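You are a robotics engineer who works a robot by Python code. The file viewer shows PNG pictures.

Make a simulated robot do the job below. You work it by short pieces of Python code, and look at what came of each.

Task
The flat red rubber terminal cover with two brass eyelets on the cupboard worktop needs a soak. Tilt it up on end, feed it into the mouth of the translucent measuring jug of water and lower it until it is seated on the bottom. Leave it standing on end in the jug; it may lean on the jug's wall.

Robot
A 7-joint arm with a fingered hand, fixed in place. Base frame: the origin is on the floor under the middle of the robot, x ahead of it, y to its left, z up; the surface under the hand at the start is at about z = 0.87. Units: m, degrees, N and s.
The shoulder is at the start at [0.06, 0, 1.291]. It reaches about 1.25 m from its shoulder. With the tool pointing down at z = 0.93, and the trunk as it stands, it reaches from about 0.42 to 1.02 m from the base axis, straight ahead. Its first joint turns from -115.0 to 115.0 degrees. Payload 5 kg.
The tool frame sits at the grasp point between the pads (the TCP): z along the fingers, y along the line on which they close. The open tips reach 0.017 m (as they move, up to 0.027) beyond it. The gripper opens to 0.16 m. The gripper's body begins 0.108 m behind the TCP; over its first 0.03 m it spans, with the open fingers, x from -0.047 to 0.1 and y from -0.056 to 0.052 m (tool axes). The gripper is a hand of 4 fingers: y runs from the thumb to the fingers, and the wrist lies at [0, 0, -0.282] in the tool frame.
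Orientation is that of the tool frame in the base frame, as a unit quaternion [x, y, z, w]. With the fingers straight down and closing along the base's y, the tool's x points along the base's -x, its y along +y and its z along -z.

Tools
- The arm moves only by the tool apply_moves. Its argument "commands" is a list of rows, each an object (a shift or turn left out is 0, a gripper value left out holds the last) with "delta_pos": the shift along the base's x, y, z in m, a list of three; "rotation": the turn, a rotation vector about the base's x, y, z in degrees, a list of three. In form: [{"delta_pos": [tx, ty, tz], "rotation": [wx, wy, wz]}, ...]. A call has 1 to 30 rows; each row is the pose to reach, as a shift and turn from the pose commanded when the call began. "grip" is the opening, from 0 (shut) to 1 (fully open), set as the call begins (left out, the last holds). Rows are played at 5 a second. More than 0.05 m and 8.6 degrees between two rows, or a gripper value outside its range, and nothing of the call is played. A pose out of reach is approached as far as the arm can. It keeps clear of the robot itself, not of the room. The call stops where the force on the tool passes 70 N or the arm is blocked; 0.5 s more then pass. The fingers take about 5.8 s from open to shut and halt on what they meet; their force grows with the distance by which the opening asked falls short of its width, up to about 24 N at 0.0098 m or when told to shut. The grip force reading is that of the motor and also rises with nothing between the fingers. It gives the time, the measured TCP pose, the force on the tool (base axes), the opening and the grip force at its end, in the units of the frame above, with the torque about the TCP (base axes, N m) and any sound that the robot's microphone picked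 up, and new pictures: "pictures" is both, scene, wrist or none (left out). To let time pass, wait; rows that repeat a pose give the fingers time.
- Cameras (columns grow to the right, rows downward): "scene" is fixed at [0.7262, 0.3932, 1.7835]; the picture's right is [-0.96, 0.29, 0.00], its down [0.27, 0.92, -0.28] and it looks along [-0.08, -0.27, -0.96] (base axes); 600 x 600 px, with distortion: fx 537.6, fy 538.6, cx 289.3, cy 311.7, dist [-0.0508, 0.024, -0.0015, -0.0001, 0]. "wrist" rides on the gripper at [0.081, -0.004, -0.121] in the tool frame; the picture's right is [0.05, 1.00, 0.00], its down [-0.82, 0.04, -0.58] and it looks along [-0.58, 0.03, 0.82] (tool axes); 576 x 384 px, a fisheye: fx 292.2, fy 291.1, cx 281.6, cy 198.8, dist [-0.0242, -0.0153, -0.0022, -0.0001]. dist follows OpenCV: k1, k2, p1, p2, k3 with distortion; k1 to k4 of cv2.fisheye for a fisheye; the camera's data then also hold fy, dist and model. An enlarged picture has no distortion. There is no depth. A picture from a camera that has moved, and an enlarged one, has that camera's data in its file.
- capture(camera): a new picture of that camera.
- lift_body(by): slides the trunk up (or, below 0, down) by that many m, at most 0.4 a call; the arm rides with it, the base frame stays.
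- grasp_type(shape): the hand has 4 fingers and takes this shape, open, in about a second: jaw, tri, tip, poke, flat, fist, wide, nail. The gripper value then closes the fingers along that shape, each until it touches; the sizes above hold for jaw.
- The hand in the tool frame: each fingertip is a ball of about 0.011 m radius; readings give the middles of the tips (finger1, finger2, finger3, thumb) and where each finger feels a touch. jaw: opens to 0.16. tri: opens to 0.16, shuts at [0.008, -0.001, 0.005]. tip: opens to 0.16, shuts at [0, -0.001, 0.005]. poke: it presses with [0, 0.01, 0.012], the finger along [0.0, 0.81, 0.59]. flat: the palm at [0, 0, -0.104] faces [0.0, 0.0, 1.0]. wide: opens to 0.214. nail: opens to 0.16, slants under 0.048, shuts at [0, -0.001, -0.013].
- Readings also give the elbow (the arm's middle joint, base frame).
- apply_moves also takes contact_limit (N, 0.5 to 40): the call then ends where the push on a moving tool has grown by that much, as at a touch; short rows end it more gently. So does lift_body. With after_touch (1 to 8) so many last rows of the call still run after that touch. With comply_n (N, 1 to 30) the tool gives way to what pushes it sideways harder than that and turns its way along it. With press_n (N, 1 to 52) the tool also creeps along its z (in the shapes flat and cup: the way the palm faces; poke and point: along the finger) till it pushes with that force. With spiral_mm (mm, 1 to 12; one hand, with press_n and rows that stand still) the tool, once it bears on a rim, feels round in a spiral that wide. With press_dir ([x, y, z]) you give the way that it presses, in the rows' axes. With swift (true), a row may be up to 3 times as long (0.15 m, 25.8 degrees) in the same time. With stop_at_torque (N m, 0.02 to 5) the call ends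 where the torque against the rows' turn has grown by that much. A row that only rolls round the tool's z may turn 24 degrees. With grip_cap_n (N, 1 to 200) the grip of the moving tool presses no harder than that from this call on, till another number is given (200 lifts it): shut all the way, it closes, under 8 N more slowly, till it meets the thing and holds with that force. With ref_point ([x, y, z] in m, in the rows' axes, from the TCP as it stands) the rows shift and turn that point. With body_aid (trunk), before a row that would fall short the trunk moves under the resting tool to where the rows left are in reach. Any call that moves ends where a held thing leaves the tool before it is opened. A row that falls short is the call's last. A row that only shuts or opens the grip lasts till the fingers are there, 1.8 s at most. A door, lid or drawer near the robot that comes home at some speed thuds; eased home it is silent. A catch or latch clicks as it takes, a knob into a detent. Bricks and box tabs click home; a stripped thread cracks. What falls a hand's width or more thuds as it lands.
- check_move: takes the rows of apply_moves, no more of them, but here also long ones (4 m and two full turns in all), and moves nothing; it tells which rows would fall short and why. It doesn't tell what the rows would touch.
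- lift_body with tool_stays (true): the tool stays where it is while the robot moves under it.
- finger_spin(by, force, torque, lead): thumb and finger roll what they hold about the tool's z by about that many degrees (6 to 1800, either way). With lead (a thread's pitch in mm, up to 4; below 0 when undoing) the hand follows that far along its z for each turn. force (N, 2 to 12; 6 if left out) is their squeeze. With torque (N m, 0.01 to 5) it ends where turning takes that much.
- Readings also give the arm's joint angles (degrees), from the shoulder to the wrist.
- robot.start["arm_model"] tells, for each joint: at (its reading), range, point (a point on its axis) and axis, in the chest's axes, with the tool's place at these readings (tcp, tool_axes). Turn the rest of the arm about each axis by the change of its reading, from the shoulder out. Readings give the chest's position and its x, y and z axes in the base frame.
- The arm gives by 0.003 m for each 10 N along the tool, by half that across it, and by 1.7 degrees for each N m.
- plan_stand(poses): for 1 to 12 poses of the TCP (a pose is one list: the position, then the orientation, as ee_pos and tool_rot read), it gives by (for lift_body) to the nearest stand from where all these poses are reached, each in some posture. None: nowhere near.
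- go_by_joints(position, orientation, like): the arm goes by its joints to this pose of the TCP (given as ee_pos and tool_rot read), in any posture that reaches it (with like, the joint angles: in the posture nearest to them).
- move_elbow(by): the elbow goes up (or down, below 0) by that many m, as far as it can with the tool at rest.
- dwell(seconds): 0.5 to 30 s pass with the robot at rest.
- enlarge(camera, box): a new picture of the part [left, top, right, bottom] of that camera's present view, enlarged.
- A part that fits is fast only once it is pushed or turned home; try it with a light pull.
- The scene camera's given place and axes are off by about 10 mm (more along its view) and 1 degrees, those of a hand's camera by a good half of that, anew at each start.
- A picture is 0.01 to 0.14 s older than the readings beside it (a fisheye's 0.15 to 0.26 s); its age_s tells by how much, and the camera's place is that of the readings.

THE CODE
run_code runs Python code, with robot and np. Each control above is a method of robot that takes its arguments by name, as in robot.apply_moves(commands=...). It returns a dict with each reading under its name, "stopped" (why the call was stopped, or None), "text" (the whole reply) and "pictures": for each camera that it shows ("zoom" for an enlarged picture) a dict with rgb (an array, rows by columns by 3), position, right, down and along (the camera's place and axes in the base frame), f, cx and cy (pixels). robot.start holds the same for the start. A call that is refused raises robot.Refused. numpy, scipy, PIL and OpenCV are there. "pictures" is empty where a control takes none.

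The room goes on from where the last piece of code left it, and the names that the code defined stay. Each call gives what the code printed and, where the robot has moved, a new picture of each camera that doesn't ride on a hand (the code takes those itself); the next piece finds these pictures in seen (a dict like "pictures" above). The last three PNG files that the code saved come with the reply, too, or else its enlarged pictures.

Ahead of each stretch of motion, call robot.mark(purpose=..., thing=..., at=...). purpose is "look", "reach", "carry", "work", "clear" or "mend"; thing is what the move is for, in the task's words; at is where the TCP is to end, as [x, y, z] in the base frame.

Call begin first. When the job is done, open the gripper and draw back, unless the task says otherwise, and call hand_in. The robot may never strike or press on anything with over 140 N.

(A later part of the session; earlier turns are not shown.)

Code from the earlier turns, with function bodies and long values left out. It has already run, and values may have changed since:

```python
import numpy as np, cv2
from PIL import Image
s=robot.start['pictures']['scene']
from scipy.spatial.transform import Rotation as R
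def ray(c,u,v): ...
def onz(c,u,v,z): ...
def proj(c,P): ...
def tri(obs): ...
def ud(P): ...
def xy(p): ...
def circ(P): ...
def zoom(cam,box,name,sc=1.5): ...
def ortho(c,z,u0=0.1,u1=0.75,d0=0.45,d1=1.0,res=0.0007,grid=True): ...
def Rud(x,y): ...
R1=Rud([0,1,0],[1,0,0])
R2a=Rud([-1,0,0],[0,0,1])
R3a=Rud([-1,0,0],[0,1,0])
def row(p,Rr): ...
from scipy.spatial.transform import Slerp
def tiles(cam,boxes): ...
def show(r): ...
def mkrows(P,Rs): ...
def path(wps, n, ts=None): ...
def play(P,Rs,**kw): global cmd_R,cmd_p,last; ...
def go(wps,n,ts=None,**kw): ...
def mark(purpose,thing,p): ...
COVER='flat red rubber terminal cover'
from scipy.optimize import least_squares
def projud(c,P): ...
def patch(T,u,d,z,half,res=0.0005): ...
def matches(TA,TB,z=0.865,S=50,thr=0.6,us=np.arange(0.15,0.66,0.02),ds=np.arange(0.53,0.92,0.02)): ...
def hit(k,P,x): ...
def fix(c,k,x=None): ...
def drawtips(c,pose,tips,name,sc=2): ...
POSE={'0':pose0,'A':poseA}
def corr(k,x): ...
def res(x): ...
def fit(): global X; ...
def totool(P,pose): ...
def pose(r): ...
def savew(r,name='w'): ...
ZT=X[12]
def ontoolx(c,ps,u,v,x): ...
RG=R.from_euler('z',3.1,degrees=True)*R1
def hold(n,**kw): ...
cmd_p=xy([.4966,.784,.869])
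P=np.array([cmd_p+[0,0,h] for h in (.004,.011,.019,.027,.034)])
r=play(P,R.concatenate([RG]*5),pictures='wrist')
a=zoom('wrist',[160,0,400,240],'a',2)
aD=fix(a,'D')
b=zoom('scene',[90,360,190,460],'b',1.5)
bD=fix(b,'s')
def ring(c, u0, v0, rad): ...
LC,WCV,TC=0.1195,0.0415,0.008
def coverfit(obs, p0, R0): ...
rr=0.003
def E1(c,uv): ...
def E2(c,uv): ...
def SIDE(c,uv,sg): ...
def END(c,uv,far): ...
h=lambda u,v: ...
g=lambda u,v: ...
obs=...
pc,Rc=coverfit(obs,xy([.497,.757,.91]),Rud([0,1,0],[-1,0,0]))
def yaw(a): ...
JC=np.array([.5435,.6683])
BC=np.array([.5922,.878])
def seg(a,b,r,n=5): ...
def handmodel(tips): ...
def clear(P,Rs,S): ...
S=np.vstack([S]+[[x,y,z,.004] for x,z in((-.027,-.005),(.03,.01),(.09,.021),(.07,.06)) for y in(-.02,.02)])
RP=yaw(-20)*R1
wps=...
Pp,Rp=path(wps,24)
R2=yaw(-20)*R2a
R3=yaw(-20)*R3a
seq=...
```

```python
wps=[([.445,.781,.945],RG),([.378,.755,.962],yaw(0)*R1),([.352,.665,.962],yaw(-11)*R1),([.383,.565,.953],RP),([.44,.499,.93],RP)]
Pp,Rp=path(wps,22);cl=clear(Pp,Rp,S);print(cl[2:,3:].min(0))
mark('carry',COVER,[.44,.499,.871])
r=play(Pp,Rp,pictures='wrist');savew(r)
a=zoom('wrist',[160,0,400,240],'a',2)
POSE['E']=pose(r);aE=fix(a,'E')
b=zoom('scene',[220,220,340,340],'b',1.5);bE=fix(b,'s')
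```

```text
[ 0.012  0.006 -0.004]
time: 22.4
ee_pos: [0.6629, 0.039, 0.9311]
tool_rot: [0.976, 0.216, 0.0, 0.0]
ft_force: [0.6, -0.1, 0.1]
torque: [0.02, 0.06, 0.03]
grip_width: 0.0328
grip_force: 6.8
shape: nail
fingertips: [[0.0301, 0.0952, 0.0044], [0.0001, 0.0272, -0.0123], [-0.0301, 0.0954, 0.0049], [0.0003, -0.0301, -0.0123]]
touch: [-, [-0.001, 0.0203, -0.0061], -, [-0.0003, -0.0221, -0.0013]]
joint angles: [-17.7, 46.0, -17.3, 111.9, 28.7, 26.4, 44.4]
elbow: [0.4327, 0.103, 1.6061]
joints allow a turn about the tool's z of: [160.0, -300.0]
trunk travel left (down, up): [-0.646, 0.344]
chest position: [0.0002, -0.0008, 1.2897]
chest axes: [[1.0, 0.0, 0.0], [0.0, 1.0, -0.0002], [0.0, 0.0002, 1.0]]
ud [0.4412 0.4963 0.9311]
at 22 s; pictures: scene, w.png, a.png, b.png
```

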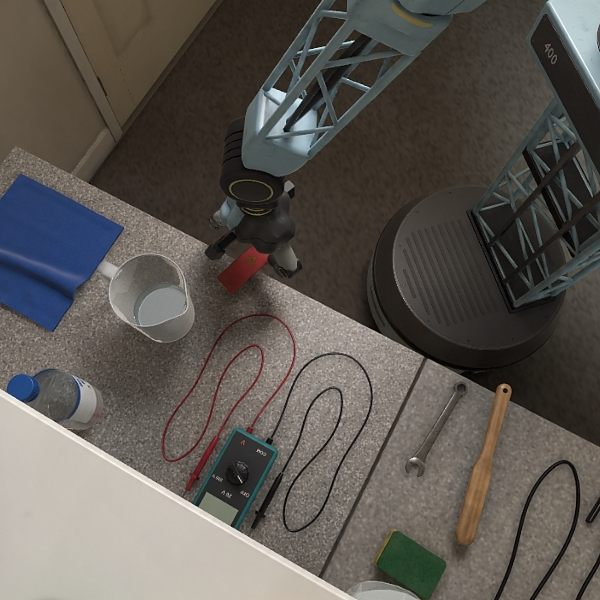

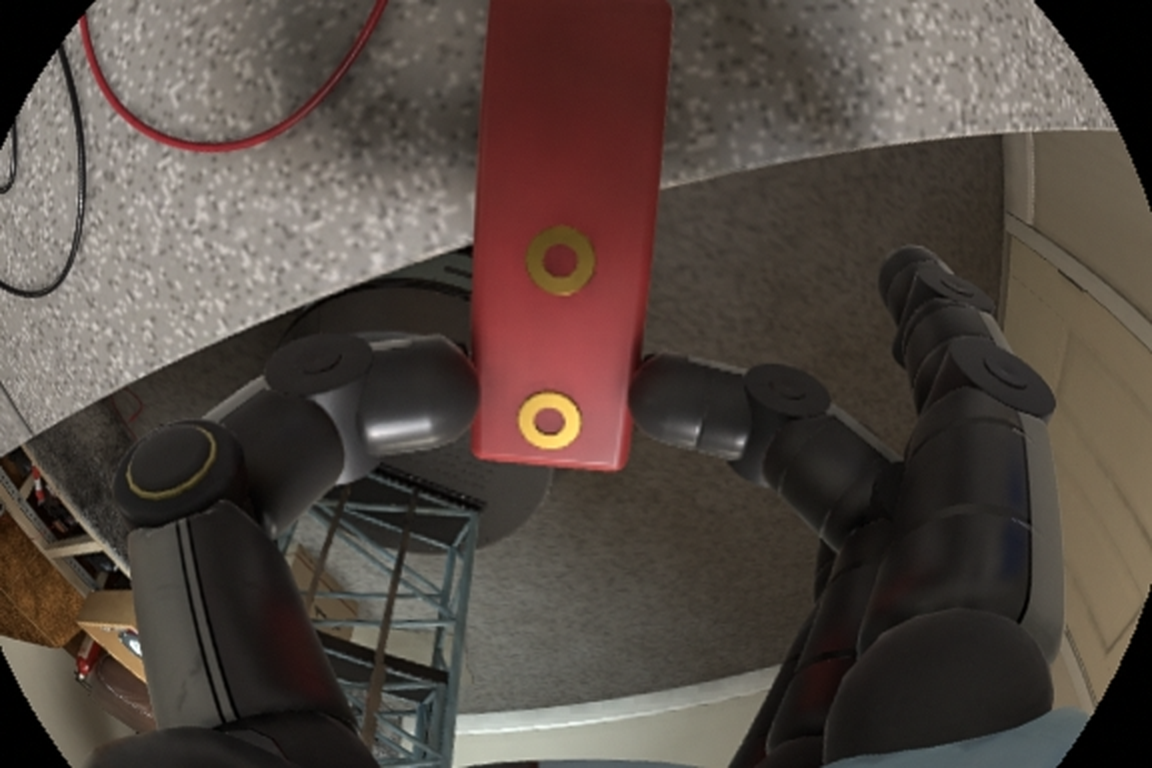

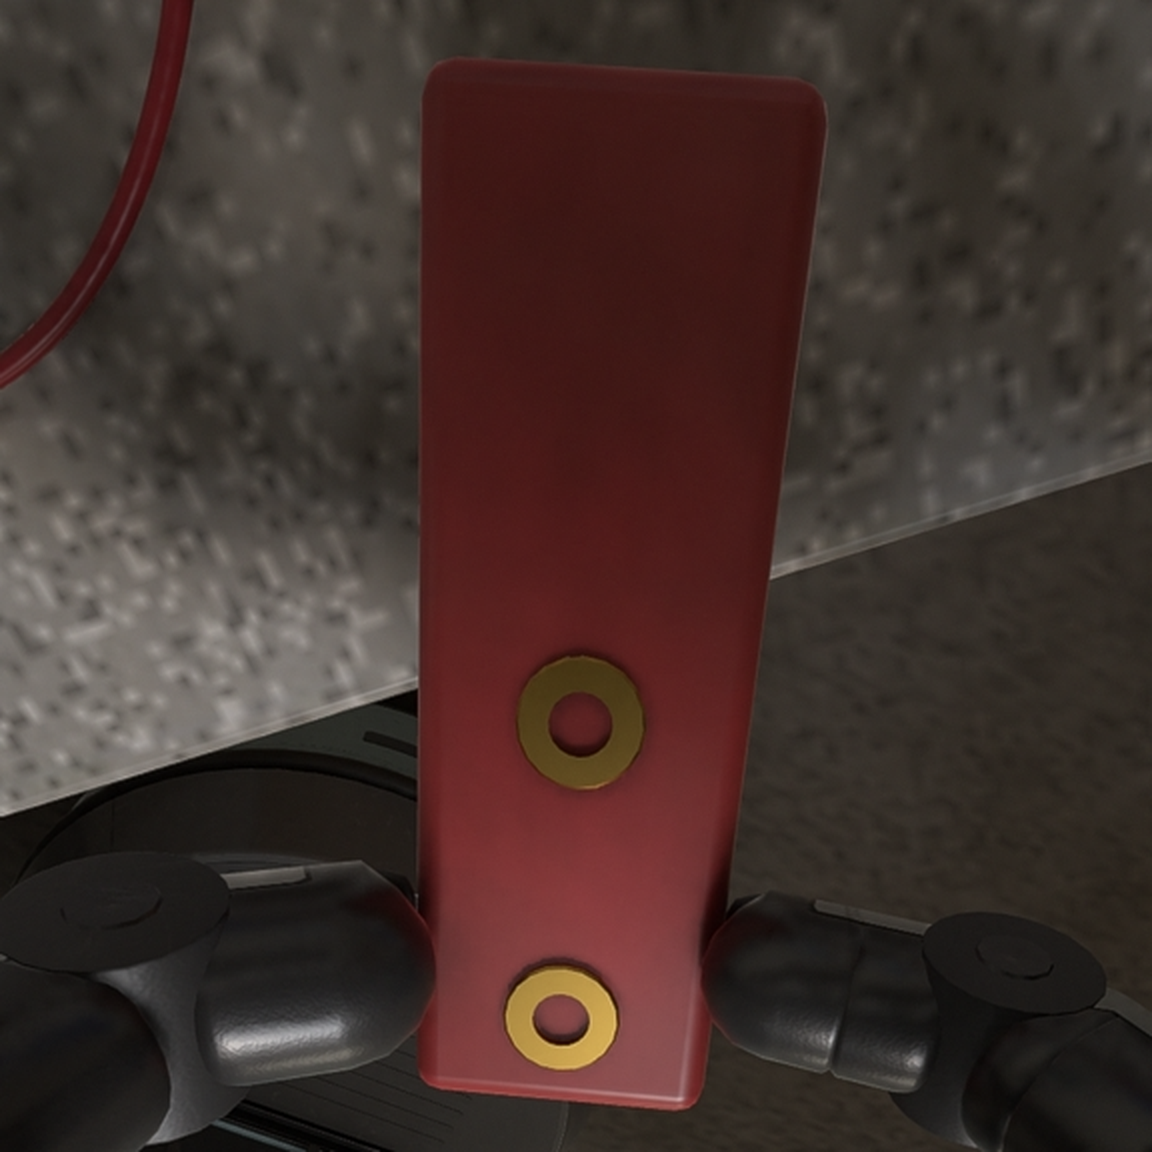

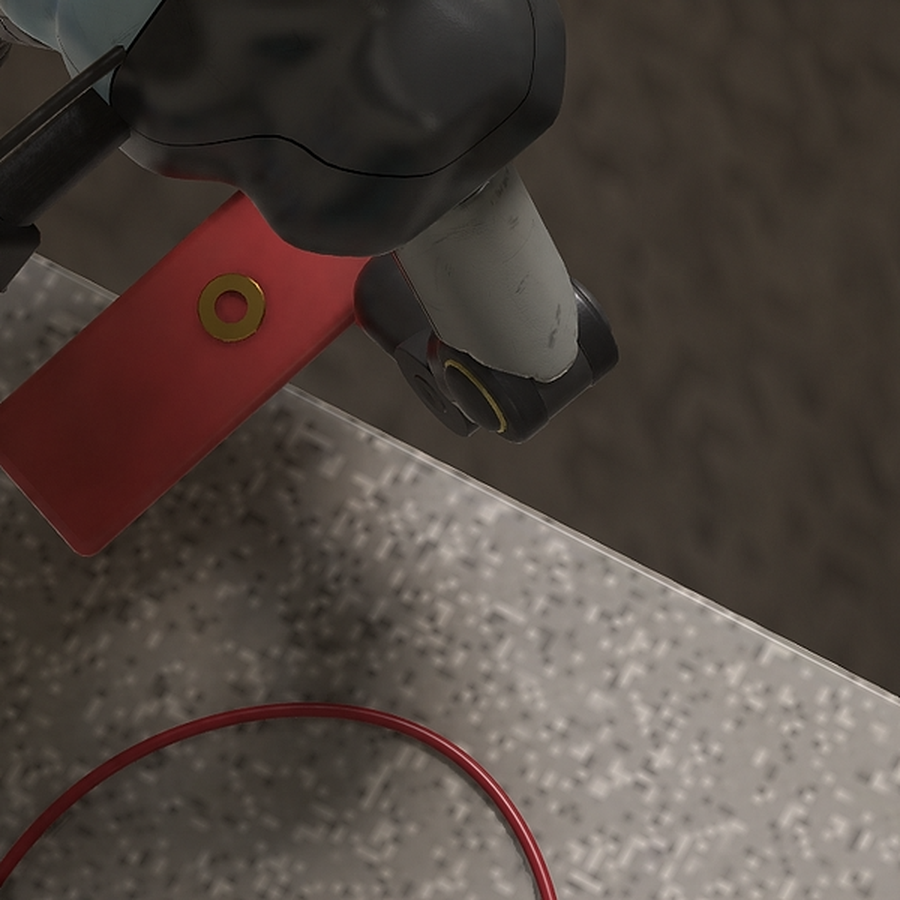

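```python
obs=[E1(aE,h(562,1017)),E2(aE,h(581,722)),SIDE(aE,h(422,110),1),SIDE(aE,h(418,800),1),SIDE(aE,h(828,130),-1),SIDE(aE,h(736,850),-1),END(aE,h(620,67),1),END(aE,h(560,1101),0),
     E2(bE,g(232,307)),SIDE(bE,g(120,298),-1),SIDE(bE,g(285,384),1),END(bE,g(35,506),1)]
pc,Rc=coverfit(obs,xy([.43,.47,.935]),yaw(-20)*Rud([0,1,0],[-1,0,0]))
print(ud(pc),ud(pc+Rc.apply([LC,0,0])))
pct=totool(pc,POSE['E']);Rct=POSE['E'][1].inv()*Rc;print(pct,Rct.as_matrix().T)
print('edge w',[ud(onz(aE,*h(*p),ZT)) for p in [(5,815),(410,690),(780,578),(1148,464)]])
print('edge s',[ud(onz(bE,*g(*p),ZT)) for p in [(45,258),(295,386),(600,543),(895,695)]])
print('finger1 seen',ontoolx(fix(r['pictures']['wrist'],'E'),POSE['E'],916/2,283/2,.03))
YW=-25
Rc_t=yaw(YW)*Rud([0,1,0],[-1,0,0]);ax=Rc_t.apply([1,0,0])
pc_t=xy([.445,.5165,ZT+.004])-ax*.038
RPL=Rc_t*Rct.inv();PPL=pc_t-RPL.apply(pct)
print(ud(PPL),ud(RPL.as_matrix().T));print(ud(PPL+RPL.apply(r['fingertips'])))
print(clear([PPL],[RPL],handmodel(r['fingertips'])))
R2=yaw(YW)*R2a;R3=yaw(YW)*R3a
seq=[(ud(PPL),RPL),(ud(pc_t-ax*.05),R2),(ud(pc_t+ax*.01),R2),([.44,.50,1.1],R3),([.5435,.668,1.15],R3),([.5435,.668,.98],R3)]
print(robot.check_move(commands=mkrows([xy(p) for p,_ in seq],[q_ for _,q_ in seq]))['text'])
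```

```text
fit res 0.00207355167482883
[0.4313 0.4711 0.9345] [0.4735 0.5794 0.907 ]
[-0.0271 -0.0006 -0.0034] [[ 0.973   0.0207  0.2301]
 [-0.0077 -0.9925  0.1217]
 [ 0.2309 -0.1201 -0.9655]]
edge w [array([0.3341, 0.5142, 0.8692]), array([0.4174, 0.5139, 0.8692]), array([0.484 , 0.5133, 0.8692]), array([0.543 , 0.5131, 0.8692])]
edge s [array([0.5107, 0.515 , 0.8692]), array([0.4396, 0.5153, 0.8692]), array([0.3546, 0.5157, 0.8692]), array([0.2741, 0.5162, 0.8692])]
finger1 seen [0.03   0.0962 0.0056]
[0.4408 0.5065 0.8761] [[ 0.4181  0.8786  0.2309]
 [ 0.9083 -0.4007 -0.1201]
 [-0.0131  0.2599 -0.9655]]
[[0.5398 0.496  0.8674]
 [0.4657 0.4925 0.8847]
 [0.5148 0.4431 0.853 ]
 [0.4137 0.5156 0.8917]]
[[0.4408 0.5065 0.8761 0.0599 0.2893 0.2361]]
every row is in reach
fingertips at the last pose, as now bent (base frame): [[0.936, 0.148, 0.976], [0.882, 0.096, 0.992], [0.956, 0.091, 0.976], [0.828, 0.077, 0.993]]
at 22 s; pictures: scene
```

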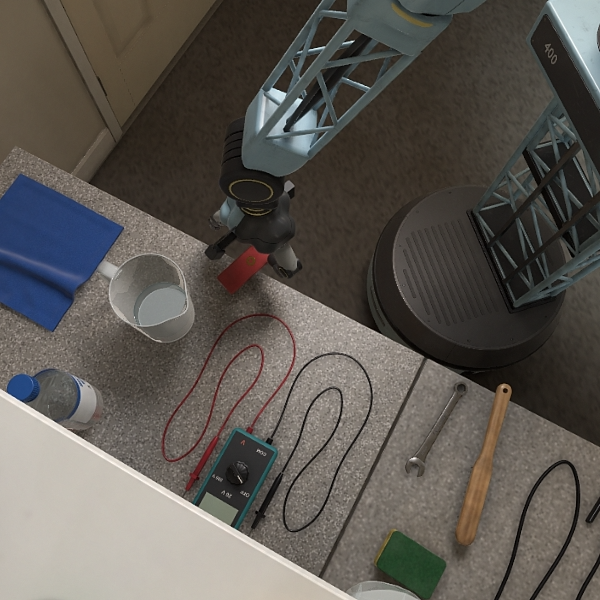

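```python
pc,Rc=coverfit(obs[:8],pc,Rc);pct=totool(pc,POSE['E']);Rct=POSE['E'][1].inv()*Rc;print(pct,Rct.as_matrix().T)
Rct=R.from_matrix(np.array([[0.9767,0.0107,0.2145],[-0.0117,-0.9946,0.1029],[0.2145,-0.103,-0.9713]]).T);pct=np.array([-.0272,0,-.0046])
RPL=Rc_t*Rct.inv();PPL=ud(pc_t-RPL.apply(pct));print(PPL)
mark('carry',COVER,PPL)
r=go([(PPL+[0,0,.012],RPL),(PPL-[0,0,.003],RPL)],13,contact_limit=2.0,pictures='wrist');savew(r)
a=zoom('wrist',[160,0,400,240],'a',2)
POSE['F']=pose(r);aF=fix(a,'F')
b=zoom('scene',[200,230,320,350],'b',1.5);bF=fix(b,'s')
```

```text
fit res 8.793055491750556e-05
[-0.0267  0.0002 -0.0049] [[ 0.977   0.0209  0.2123]
 [ 0.0005 -0.9954  0.0957]
 [ 0.2133 -0.0934 -0.9725]]
[0.4404 0.5071 0.8746]
time: 26.1
ee_pos: [0.6694, 0.0464, 0.8731]
tool_rot: [0.978, 0.171, 0.098, -0.07]
ft_force: [0.9, 0.2, 0.7]
torque: [-0.03, -0.04, 0.01]
grip_width: 0.0327
grip_force: 7.0
shape: nail
fingertips: [[0.0301, 0.0952, 0.0044], [0.0001, 0.0272, -0.0123], [-0.0301, 0.0954, 0.0049], [0.0003, -0.0301, -0.0123]]
touch: [-, [-0.001, 0.0203, -0.0076], -, [-0.0001, -0.0224, -0.0006]]
joint angles: [7.1, 49.8, 8.1, 116.3, 39.4, 6.2, 29.0]
elbow: [0.4695, -0.0468, 1.5784]
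joints allow a turn about the tool's z of: [180.0, -310.0]
trunk travel left (down, up): [-0.646, 0.344]
chest position: [0.0003, -0.001, 1.2897]
chest axes: [[1.0, 0.0, -0.0001], [0.0, 1.0, -0.0001], [0.0001, 0.0001, 1.0]]
stopped in row 13: the force on the tool changed by as much as was asked; the commanded pose now lies on the row's line, as far along as the tool got
ud [0.4405 0.5061 0.8731]
at 26 s; pictures: scene, w.png, a.png, b.png
```

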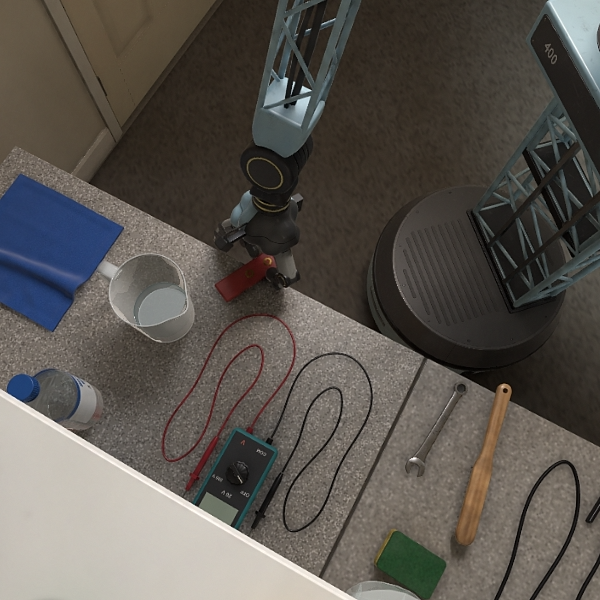

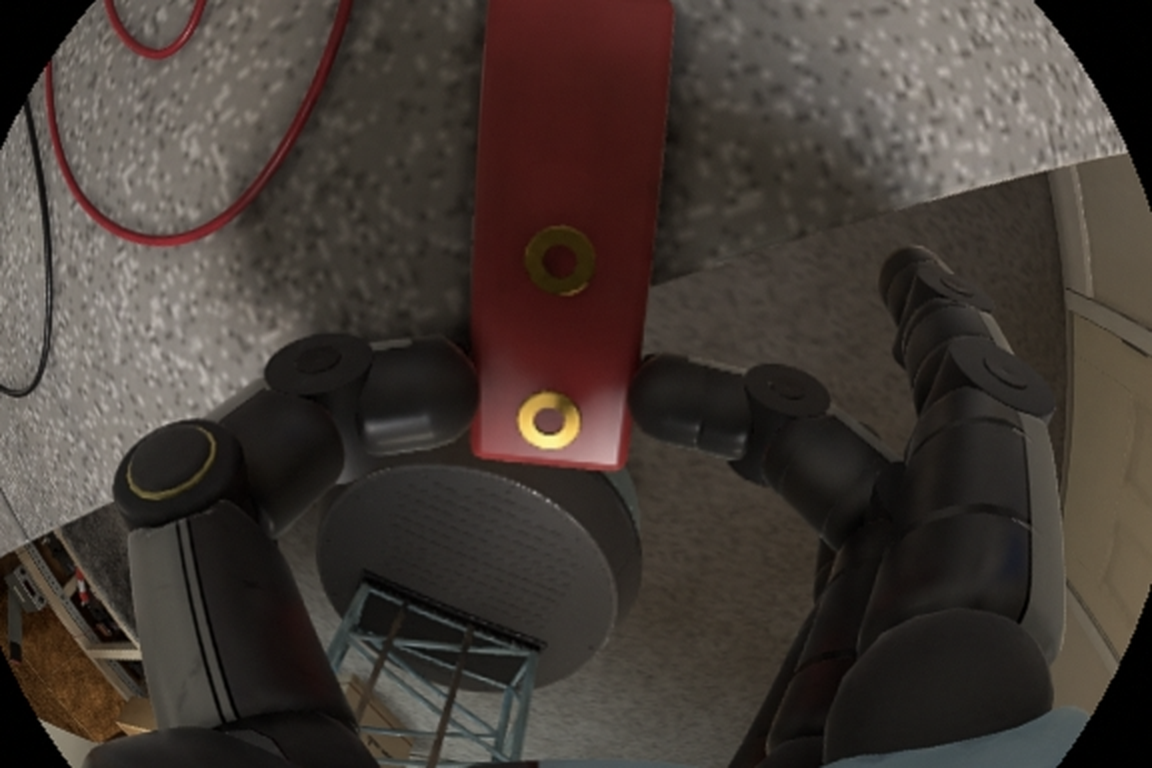

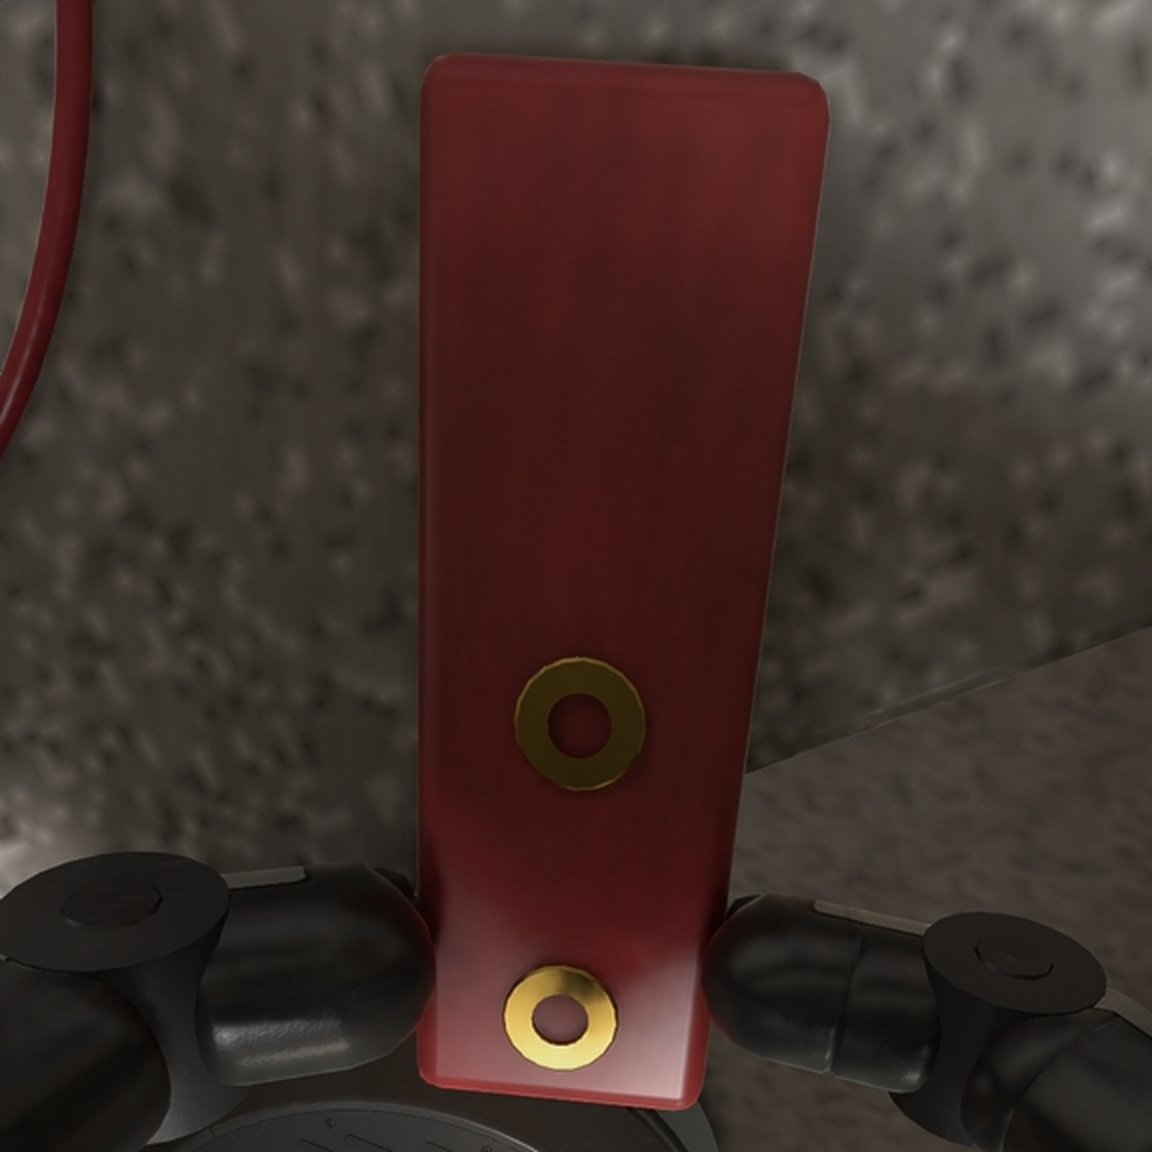

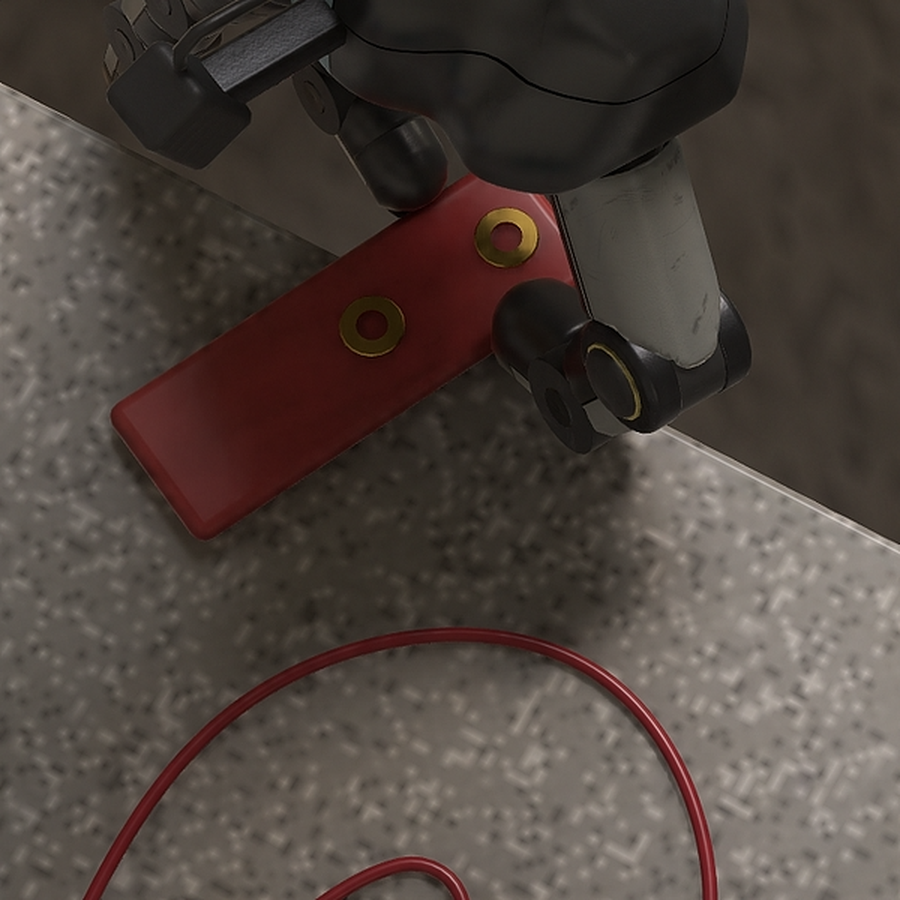

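```python
for uv in [(506,237),(372,326)]: print(ud(onz(bF,*g(*uv),ZT+.009)))
cmd_R=RPL;cmd_p=xy([PPL[0],PPL[1],.8731])
sl=Slerp([0,1],R.concatenate([RPL,R2]))
free=[.418,.452,.935];pre=ud(pc_t-ax*.045)
seq=[(free,sl(.25)),([.412,.435,.905],sl(.6)),(pre,R2),(ud(pc_t+ax*.01),R2),([.44,.50,1.1],R3),([.5435,.668,1.15],R3),([.5435,.668,.98],R3)]
ck=robot.check_move(commands=mkrows([xy(p) for p,_ in seq],[q_ for _,q_ in seq]))['text'];print(ck)
if ck.startswith('every'):
    mark('clear',COVER,free)
    r=hold(1,grip=0.3)
    if r['grip_width']>0.044:
        r=go([(PPL+[0,-.003,.022],RPL),(free,sl(.25))],10)
b=zoom('scene',[200,220,320,340],'b',1.5);bG=fix(b,'s')
```

```text
[0.4339 0.4941 0.8782]
[0.4514 0.5299 0.8782]
every row is in reach
fingertips at the last pose, as now bent (base frame): [[0.935, 0.148, 0.975], [0.882, 0.096, 0.992], [0.956, 0.091, 0.975], [0.828, 0.077, 0.992]]
time: 27.6
ee_pos: [0.6695, 0.0464, 0.873]
tool_rot: [0.978, 0.171, 0.098, -0.07]
ft_force: [0.2, -0.1, -0.8]
mean force: [-0.04, -0.25, 0.26]
torque: [-0.02, 0.02, 0.01]
grip_width: 0.0485
grip_force: 0.0
shape: nail
fingertips: [[0.0301, 0.1192, -0.01], [0.0, 0.0359, -0.0112], [-0.0291, 0.1213, -0.0121], [0.0003, -0.0376, -0.0143]]
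joint angles: [7.1, 49.9, 8.1, 116.3, 39.4, 6.3, 29.0]
elbow: [0.4695, -0.0468, 1.5784]
joints allow a turn about the tool's z of: [180.0, -310.0]
trunk travel left (down, up): [-0.646, 0.344]
chest position: [0.0003, -0.001, 1.2897]
chest axes: [[1.0, 0.0, -0.0001], [0.0, 1.0, -0.0001], [0.0001, 0.0001, 1.0]]
ud [0.4406 0.5062 0.873 ]
time: 30.1
ee_pos: [0.6154, 0.0219, 0.9337]
tool_rot: [0.914, 0.312, 0.251, 0.063]
ft_force: [-0.4, -0.3, 0.4]
torque: [0.0, 0.01, 0.0]
grip_width: 0.0485
grip_force: 0.1
shape: nail
fingertips: [[0.0301, 0.1251, -0.0152], [0.0, 0.0359, -0.0112], [-0.0291, 0.1231, -0.0152], [0.0003, -0.0376, -0.0143]]
joint angles: [21.0, 44.5, 24.3, 137.6, 20.9, -31.4, 23.9]
elbow: [0.4194, -0.1217, 1.6186]
joints allow a turn about the tool's z of: [220.0, -330.0]
trunk travel left (down, up): [-0.646, 0.344]
chest position: [-0.0002, -0.0004, 1.29]
chest axes: [[1.0, 0.0, -0.0002], [0.0, 1.0, 0.0003], [0.0002, -0.0003, 1.0]]
ud [0.4197 0.4506 0.9337]
at 30 s; pictures: scene, b.png
```

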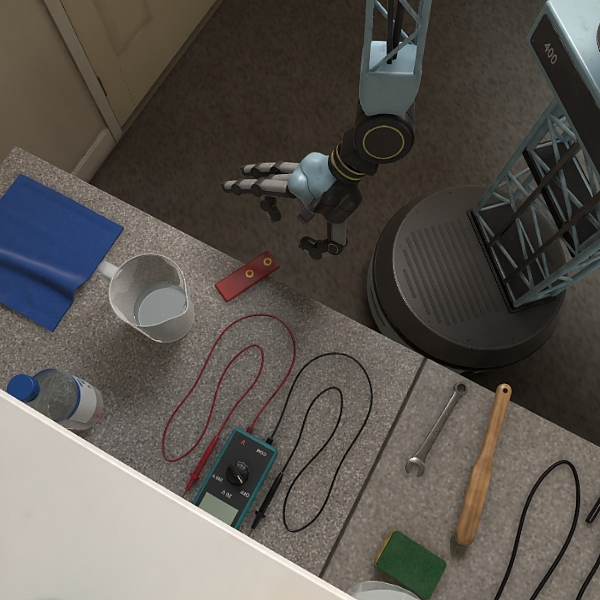

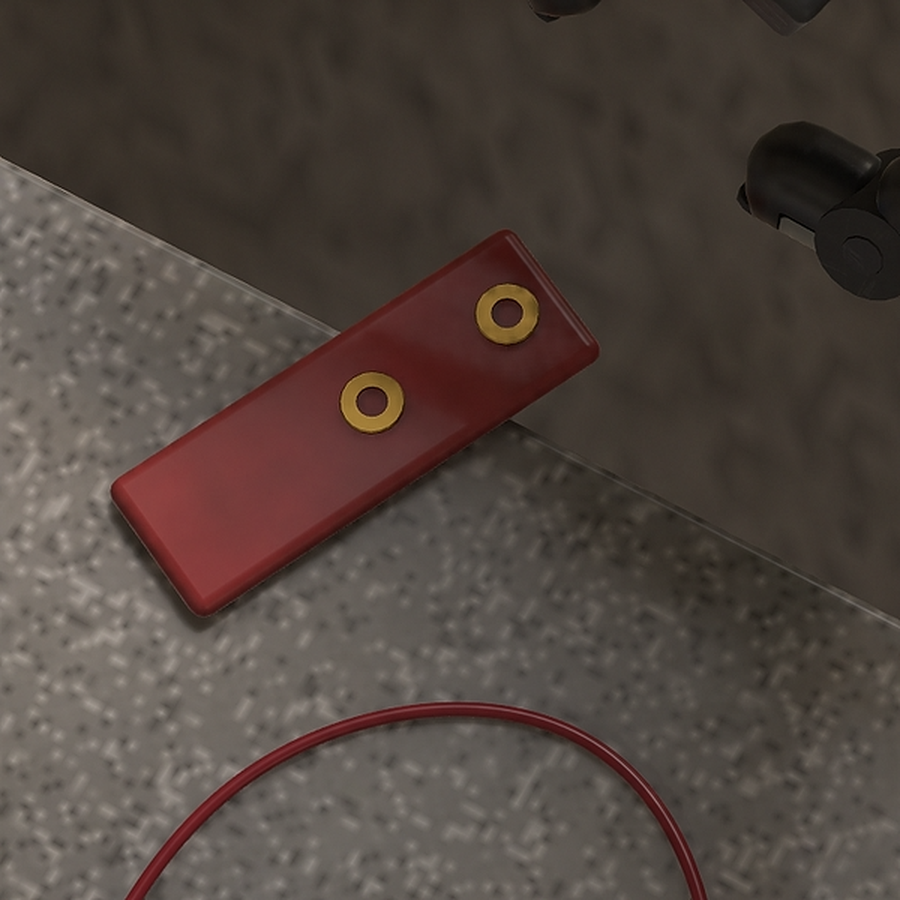

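```python
e1=onz(bG,*g(507,314),ZT+.009);e2=onz(bG,*g(372,402),ZT+.009)
cn=[onz(bG,*g(*p),ZT+.004) for p in [(508,226),(603,355),(204,620),(107,488)]]
print([ud(c_) for c_ in cn])
ax=(cn[2]+cn[3]-cn[0]-cn[1]);ax/=np.linalg.norm(ax);YW=-np.degrees(np.arctan2(*ud(ax)[:2]));end=e1-ax*.0155;end[2]=ZT+.004
print(YW,ud(end),ud((cn[0]+cn[1])/2))
R2=yaw(YW)*R2a;sl=Slerp([0,1],R.concatenate([cmd_R,R2]))
pre=ud(end-ax*.042)
Pp,Rp=path([([.407,.43,.90],sl(.5)),(pre,R2)],22)
print(np.array([[*ud(p+q_.apply([0,-.093,.006])),*ud(p+q_.apply([0,-.055,.016]))] for p,q_ in zip(Pp,Rp)])[::3])
ck=robot.check_move(commands=mkrows(Pp,Rp))['text'];print(ck)
if ck.startswith('every'):
    mark('reach',COVER,ud(end+ax*.004))
    show(robot.grasp_type(shape='tip'))
    r=play(Pp,Rp,grip=0.19,pictures='wrist');savew(r)
    POSE['H']=pose(r);aH=fix(zoom('wrist',[160,40,400,280],'a',2),'H')
```

```text
[array([0.4456, 0.4722, 0.8732]), array([0.4086, 0.4911, 0.8732]), array([0.4606, 0.5966, 0.8732]), array([0.4982, 0.5786, 0.8732])]
-26.271924277823796 [0.4266 0.4806 0.8732] [0.4271 0.4817 0.8732]
[[0.332  0.4707 0.9035 0.3712 0.4676 0.9055]
 [0.3321 0.4604 0.8886 0.3709 0.4596 0.8946]
 [0.3364 0.4435 0.8595 0.3728 0.4468 0.874 ]
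 [0.3479 0.4329 0.8319 0.3792 0.4397 0.8547]
 [0.3659 0.4307 0.8092 0.39   0.4398 0.8389]
 [0.3867 0.4351 0.7919 0.4019 0.4449 0.8268]
 [0.4046 0.4441 0.7824 0.4118 0.4534 0.8199]
 [0.4107 0.4483 0.7802 0.4151 0.4573 0.8182]]
every row is in reach
fingertips at the last pose, as now bent (base frame): [[0.577, 0.047, 0.998], [0.591, 0.02, 0.908], [0.597, -0.01, 0.997], [0.588, 0.019, 0.836]]
time: 31.0
ee_pos: [0.6156, 0.0221, 0.9339]
tool_rot: [0.914, 0.311, 0.251, 0.063]
ft_force: [0.1, 0.7, 0.2]
torque: [-0.02, 0.0, 0.0]
grip_width: 0.1597
grip_force: 0.0
shape: tip
fingertips: [[0.0301, 0.1251, -0.0152], [0.0001, 0.0899, 0.0072], [-0.0291, 0.1231, -0.0152], [0.0, -0.091, 0.0048]]
joint angles: [21.0, 44.5, 24.3, 137.5, 20.9, -31.4, 23.9]
elbow: [0.4185, -0.1205, 1.6195]
trunk travel left (down, up): [-0.646, 0.344]
chest position: [-0.0003, 0.0, 1.29]
chest axes: [[1.0, 0.0, -0.0001], [0.0, 1.0, -0.0001], [0.0001, 0.0001, 1.0]]
ud [0.4197 0.4509 0.9339]
time: 35.8
ee_pos: [0.6014, 0.0243, 0.8733]
tool_rot: [0.413, 0.574, 0.576, 0.411]
ft_force: [-0.1, -0.4, -0.6]
torque: [0.0, 0.01, 0.04]
grip_width: 0.0308
grip_force: 0.1
shape: tip
fingertips: [[0.0309, 0.122, -0.0132], [-0.0005, 0.0247, 0.0057], [-0.0303, 0.1218, -0.0135], [-0.0003, -0.0267, 0.0044]]
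joint angles: [19.6, 86.2, 3.8, 127.4, -42.2, -113.8, -24.6]
elbow: [0.5328, -0.1669, 1.2804]
joints allow a turn about the tool's z of: [230.0, -150.0]
trunk travel left (down, up): [-0.646, 0.344]
chest position: [-0.0004, -0.0002, 1.2883]
chest axes: [[1.0, 0.0, -0.0001], [0.0, 1.0, 0.0002], [0.0001, -0.0002, 1.0]]
ud [0.4081 0.4424 0.8733]
at 36 s; pictures: scene, w.png, a.png
```

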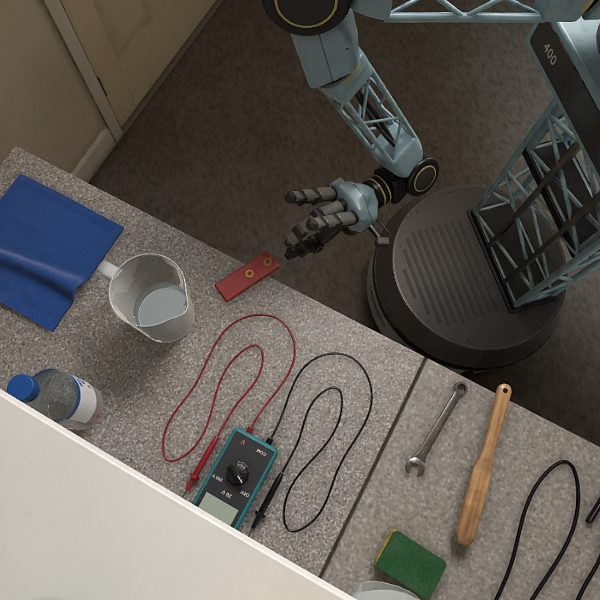

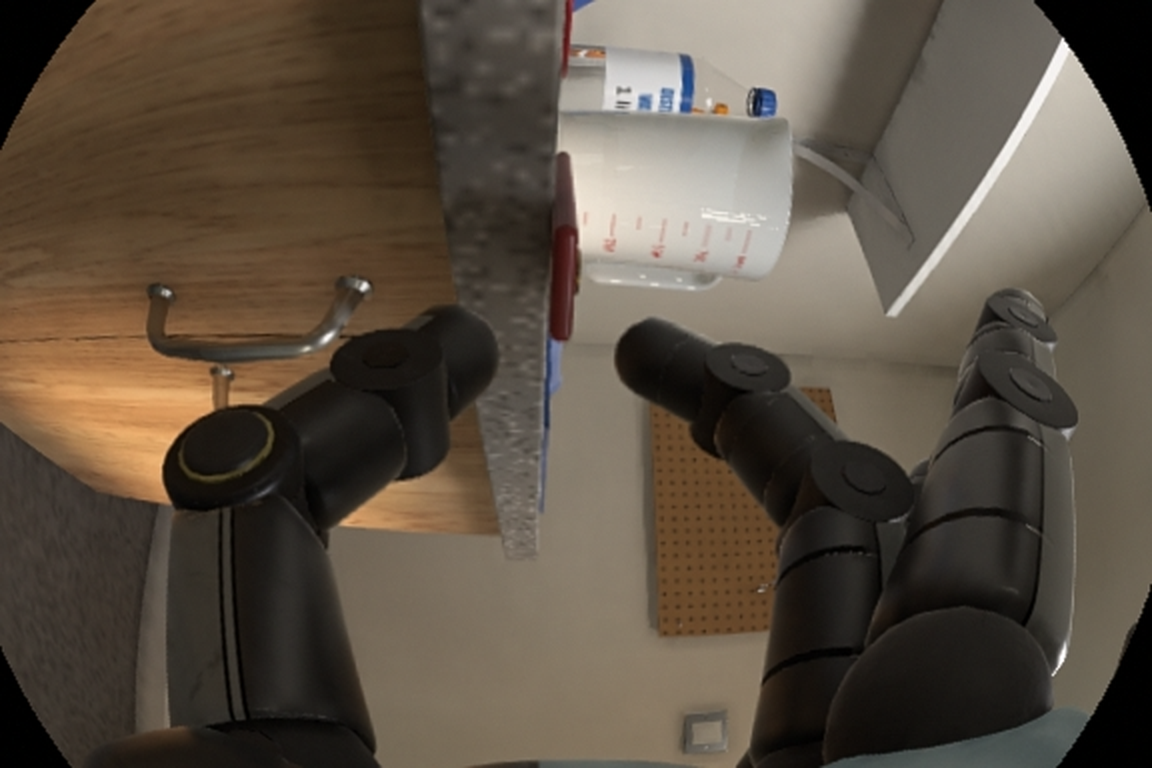

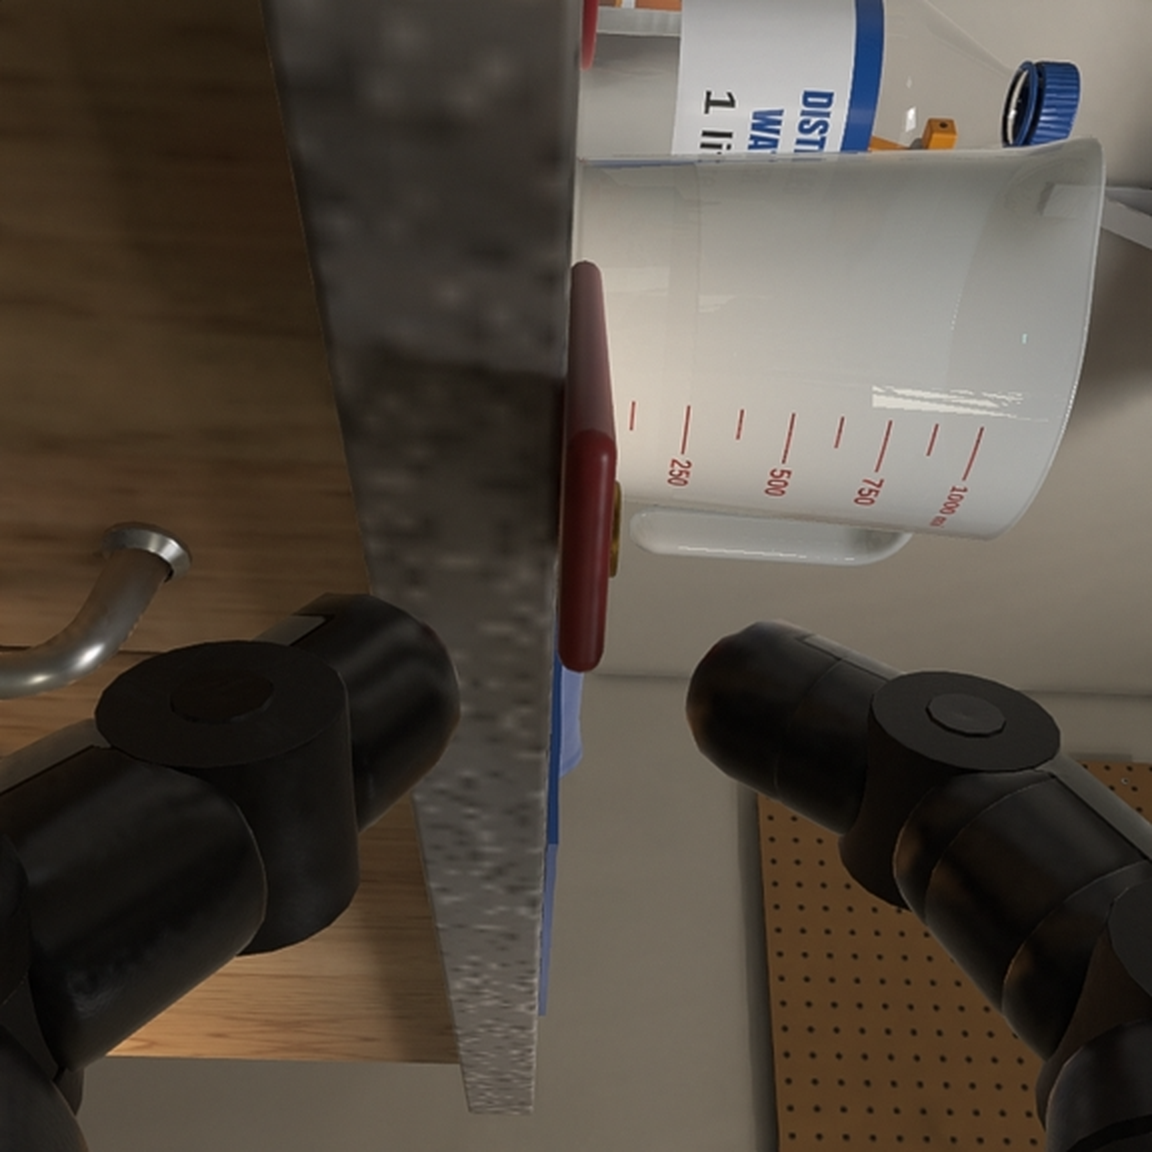

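```python
WH=fix(r['pictures']['wrist'],'H');PH=POSE['H']
for n,c_,uv,x in [('thumb DIP',aH,(222,697),.0145),('finger DIP',aH,(967,713),.0125),('thumb PIP',WH,(226,446),.0165),('finger PIP',WH,(866,474),.0138),
                  ('thumb DIP out',aH,(96,712),.0138),('finger DIP out',aH,(1060,738),.012),('thumb PIP out',WH,(164,475),.015),('finger PIP out',WH,(914,495),.0132),
                  ('thumb tip',aH,(360,695),0),('finger tip',aH,(772,705),0)]:
    print(n,ontoolx(c_,PH,uv[0]/2,uv[1]/2,x))
print('cover end near corner',ontoolx(aH,PH,592/2,445/2,.018),'far',ontoolx(aH,PH,581/2,660/2,-.018))
# shelf edge: on the scene camera's limiting plane
SC=fix(s,'s');n_=np.cross(ray(SC,0,390),ray(SC,355,599))
for uv in [(888,314),(980,190),(1058,45)]:
    d_=ray(WH,uv[0]/2,uv[1]/2);t=(SC['position']-WH['position'])@n_/(d_@n_);print('shelf',ud(WH['position']+t*d_))
# jug overlay
im=cv2.resize(aH['rgb'],None,fx=2,fy=2);th=np.linspace(0,6.283,120)
for z,rad in ((1.018,.0595),(ZT,.051)):
    for p in projud(aH,np.c_[JC[0]+rad*np.cos(th),JC[1]+rad*np.sin(th),np.full(120,z)]):cv2.circle(im,tuple(int(v*2) for v in p),1,(0,255,0),-1)
Image.fromarray(im).save('a.png')
```

```text
thumb DIP [ 0.0145 -0.0367 -0.0225]
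finger DIP [ 0.0125  0.0413 -0.0168]
thumb PIP [ 0.0165 -0.0584 -0.0553]
finger PIP [ 0.0138  0.0541 -0.054 ]
thumb DIP out [ 0.0138 -0.0485 -0.025 ]
finger DIP out [ 0.012   0.0504 -0.0203]
thumb PIP out [ 0.015  -0.0694 -0.0625]
finger PIP out [ 0.0132  0.0632 -0.0593]
thumb tip [ 0.     -0.0275  0.0021]
finger tip [0.     0.0248 0.0035]
cover end near corner [0.018  0.0012 0.0452] far [-0.018   0.0013  0.0445]
shelf [0.8961 0.8542 1.3883]
shelf [0.6198 0.8544 1.3935]
shelf [0.374  0.8558 1.3896]
at 36 s; pictures: a.png
```

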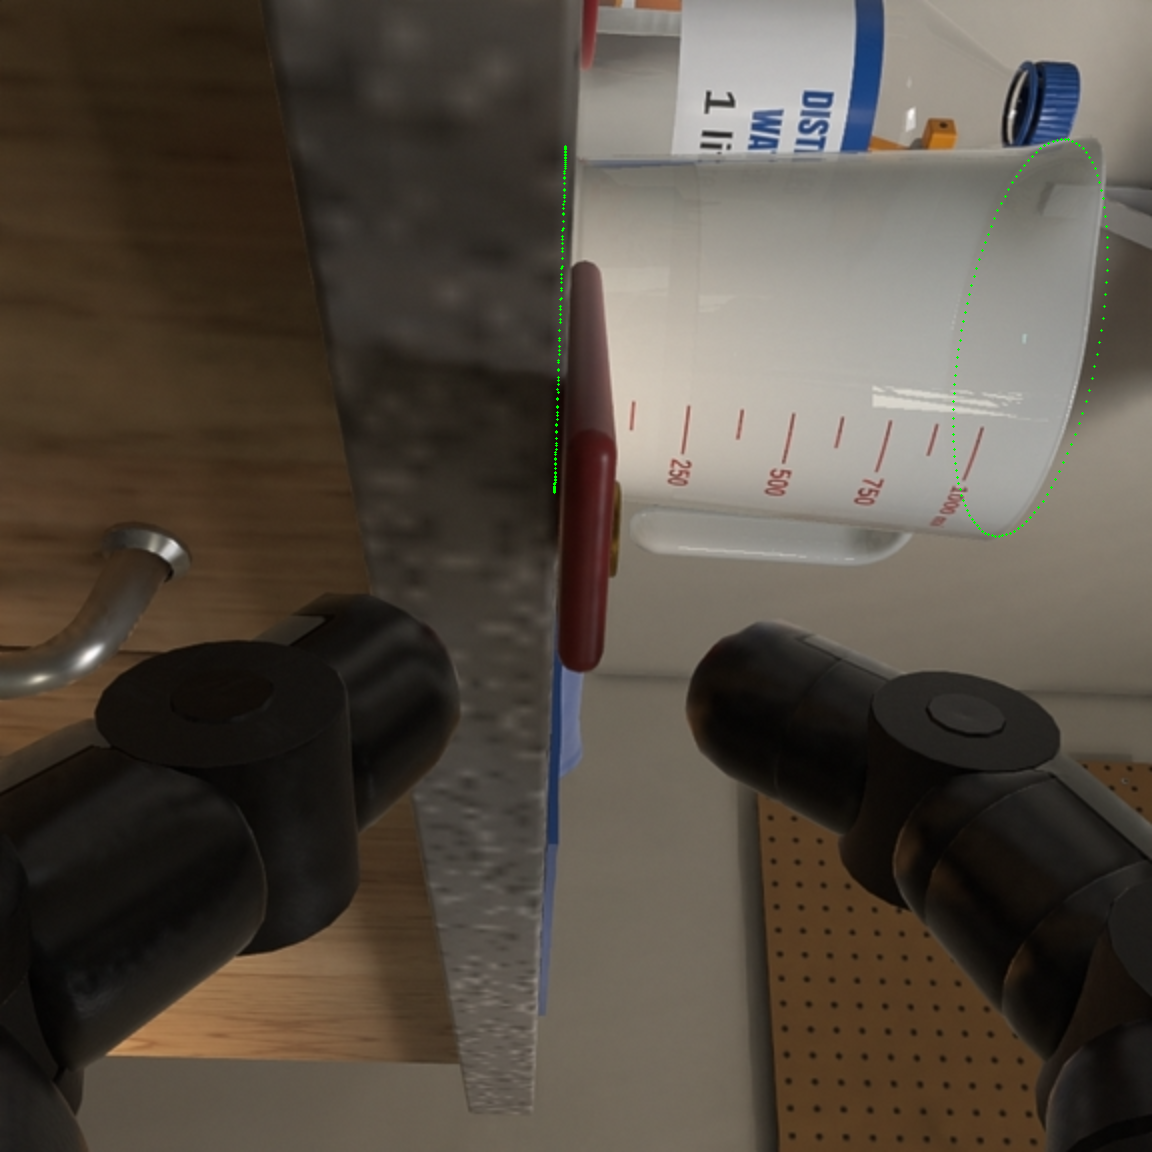

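```python
tgt=ud(cmd_p+ax*.046+[0,0,.0015])
mark('reach',COVER,tgt)
r=go([(tgt,R2)],7,pictures='wrist')
POSE['I']=pose(r);aI=fix(zoom('wrist',[160,40,400,280],'a',2),'I')
bI=fix(zoom('scene',[200,220,320,340],'b',1.5),'s')
```

```text
time: 37.5
ee_pos: [0.6437, 0.0389, 0.8747]
tool_rot: [0.413, 0.574, 0.576, 0.411]
ft_force: [-0.2, -0.3, 0.2]
torque: [0.04, 0.01, 0.0]
grip_width: 0.0308
grip_force: 0.0
shape: tip
fingertips: [[0.0309, 0.122, -0.0132], [-0.0005, 0.0247, 0.0057], [-0.0303, 0.1218, -0.0135], [-0.0003, -0.0267, 0.0044]]
joint angles: [29.9, 86.6, 14.7, 124.3, -46.8, -100.7, -32.0]
elbow: [0.5004, -0.2398, 1.2779]
joints allow a turn about the tool's z of: [210.0, -160.0]
trunk travel left (down, up): [-0.646, 0.344]
chest position: [0.0002, 0.0005, 1.2919]
chest axes: [[1.0, 0.0, -0.0001], [0.0, 1.0, 0.0], [0.0001, 0.0, 1.0]]
ud [0.4277 0.4827 0.8747]
at 38 s; pictures: scene, a.png, b.png
```

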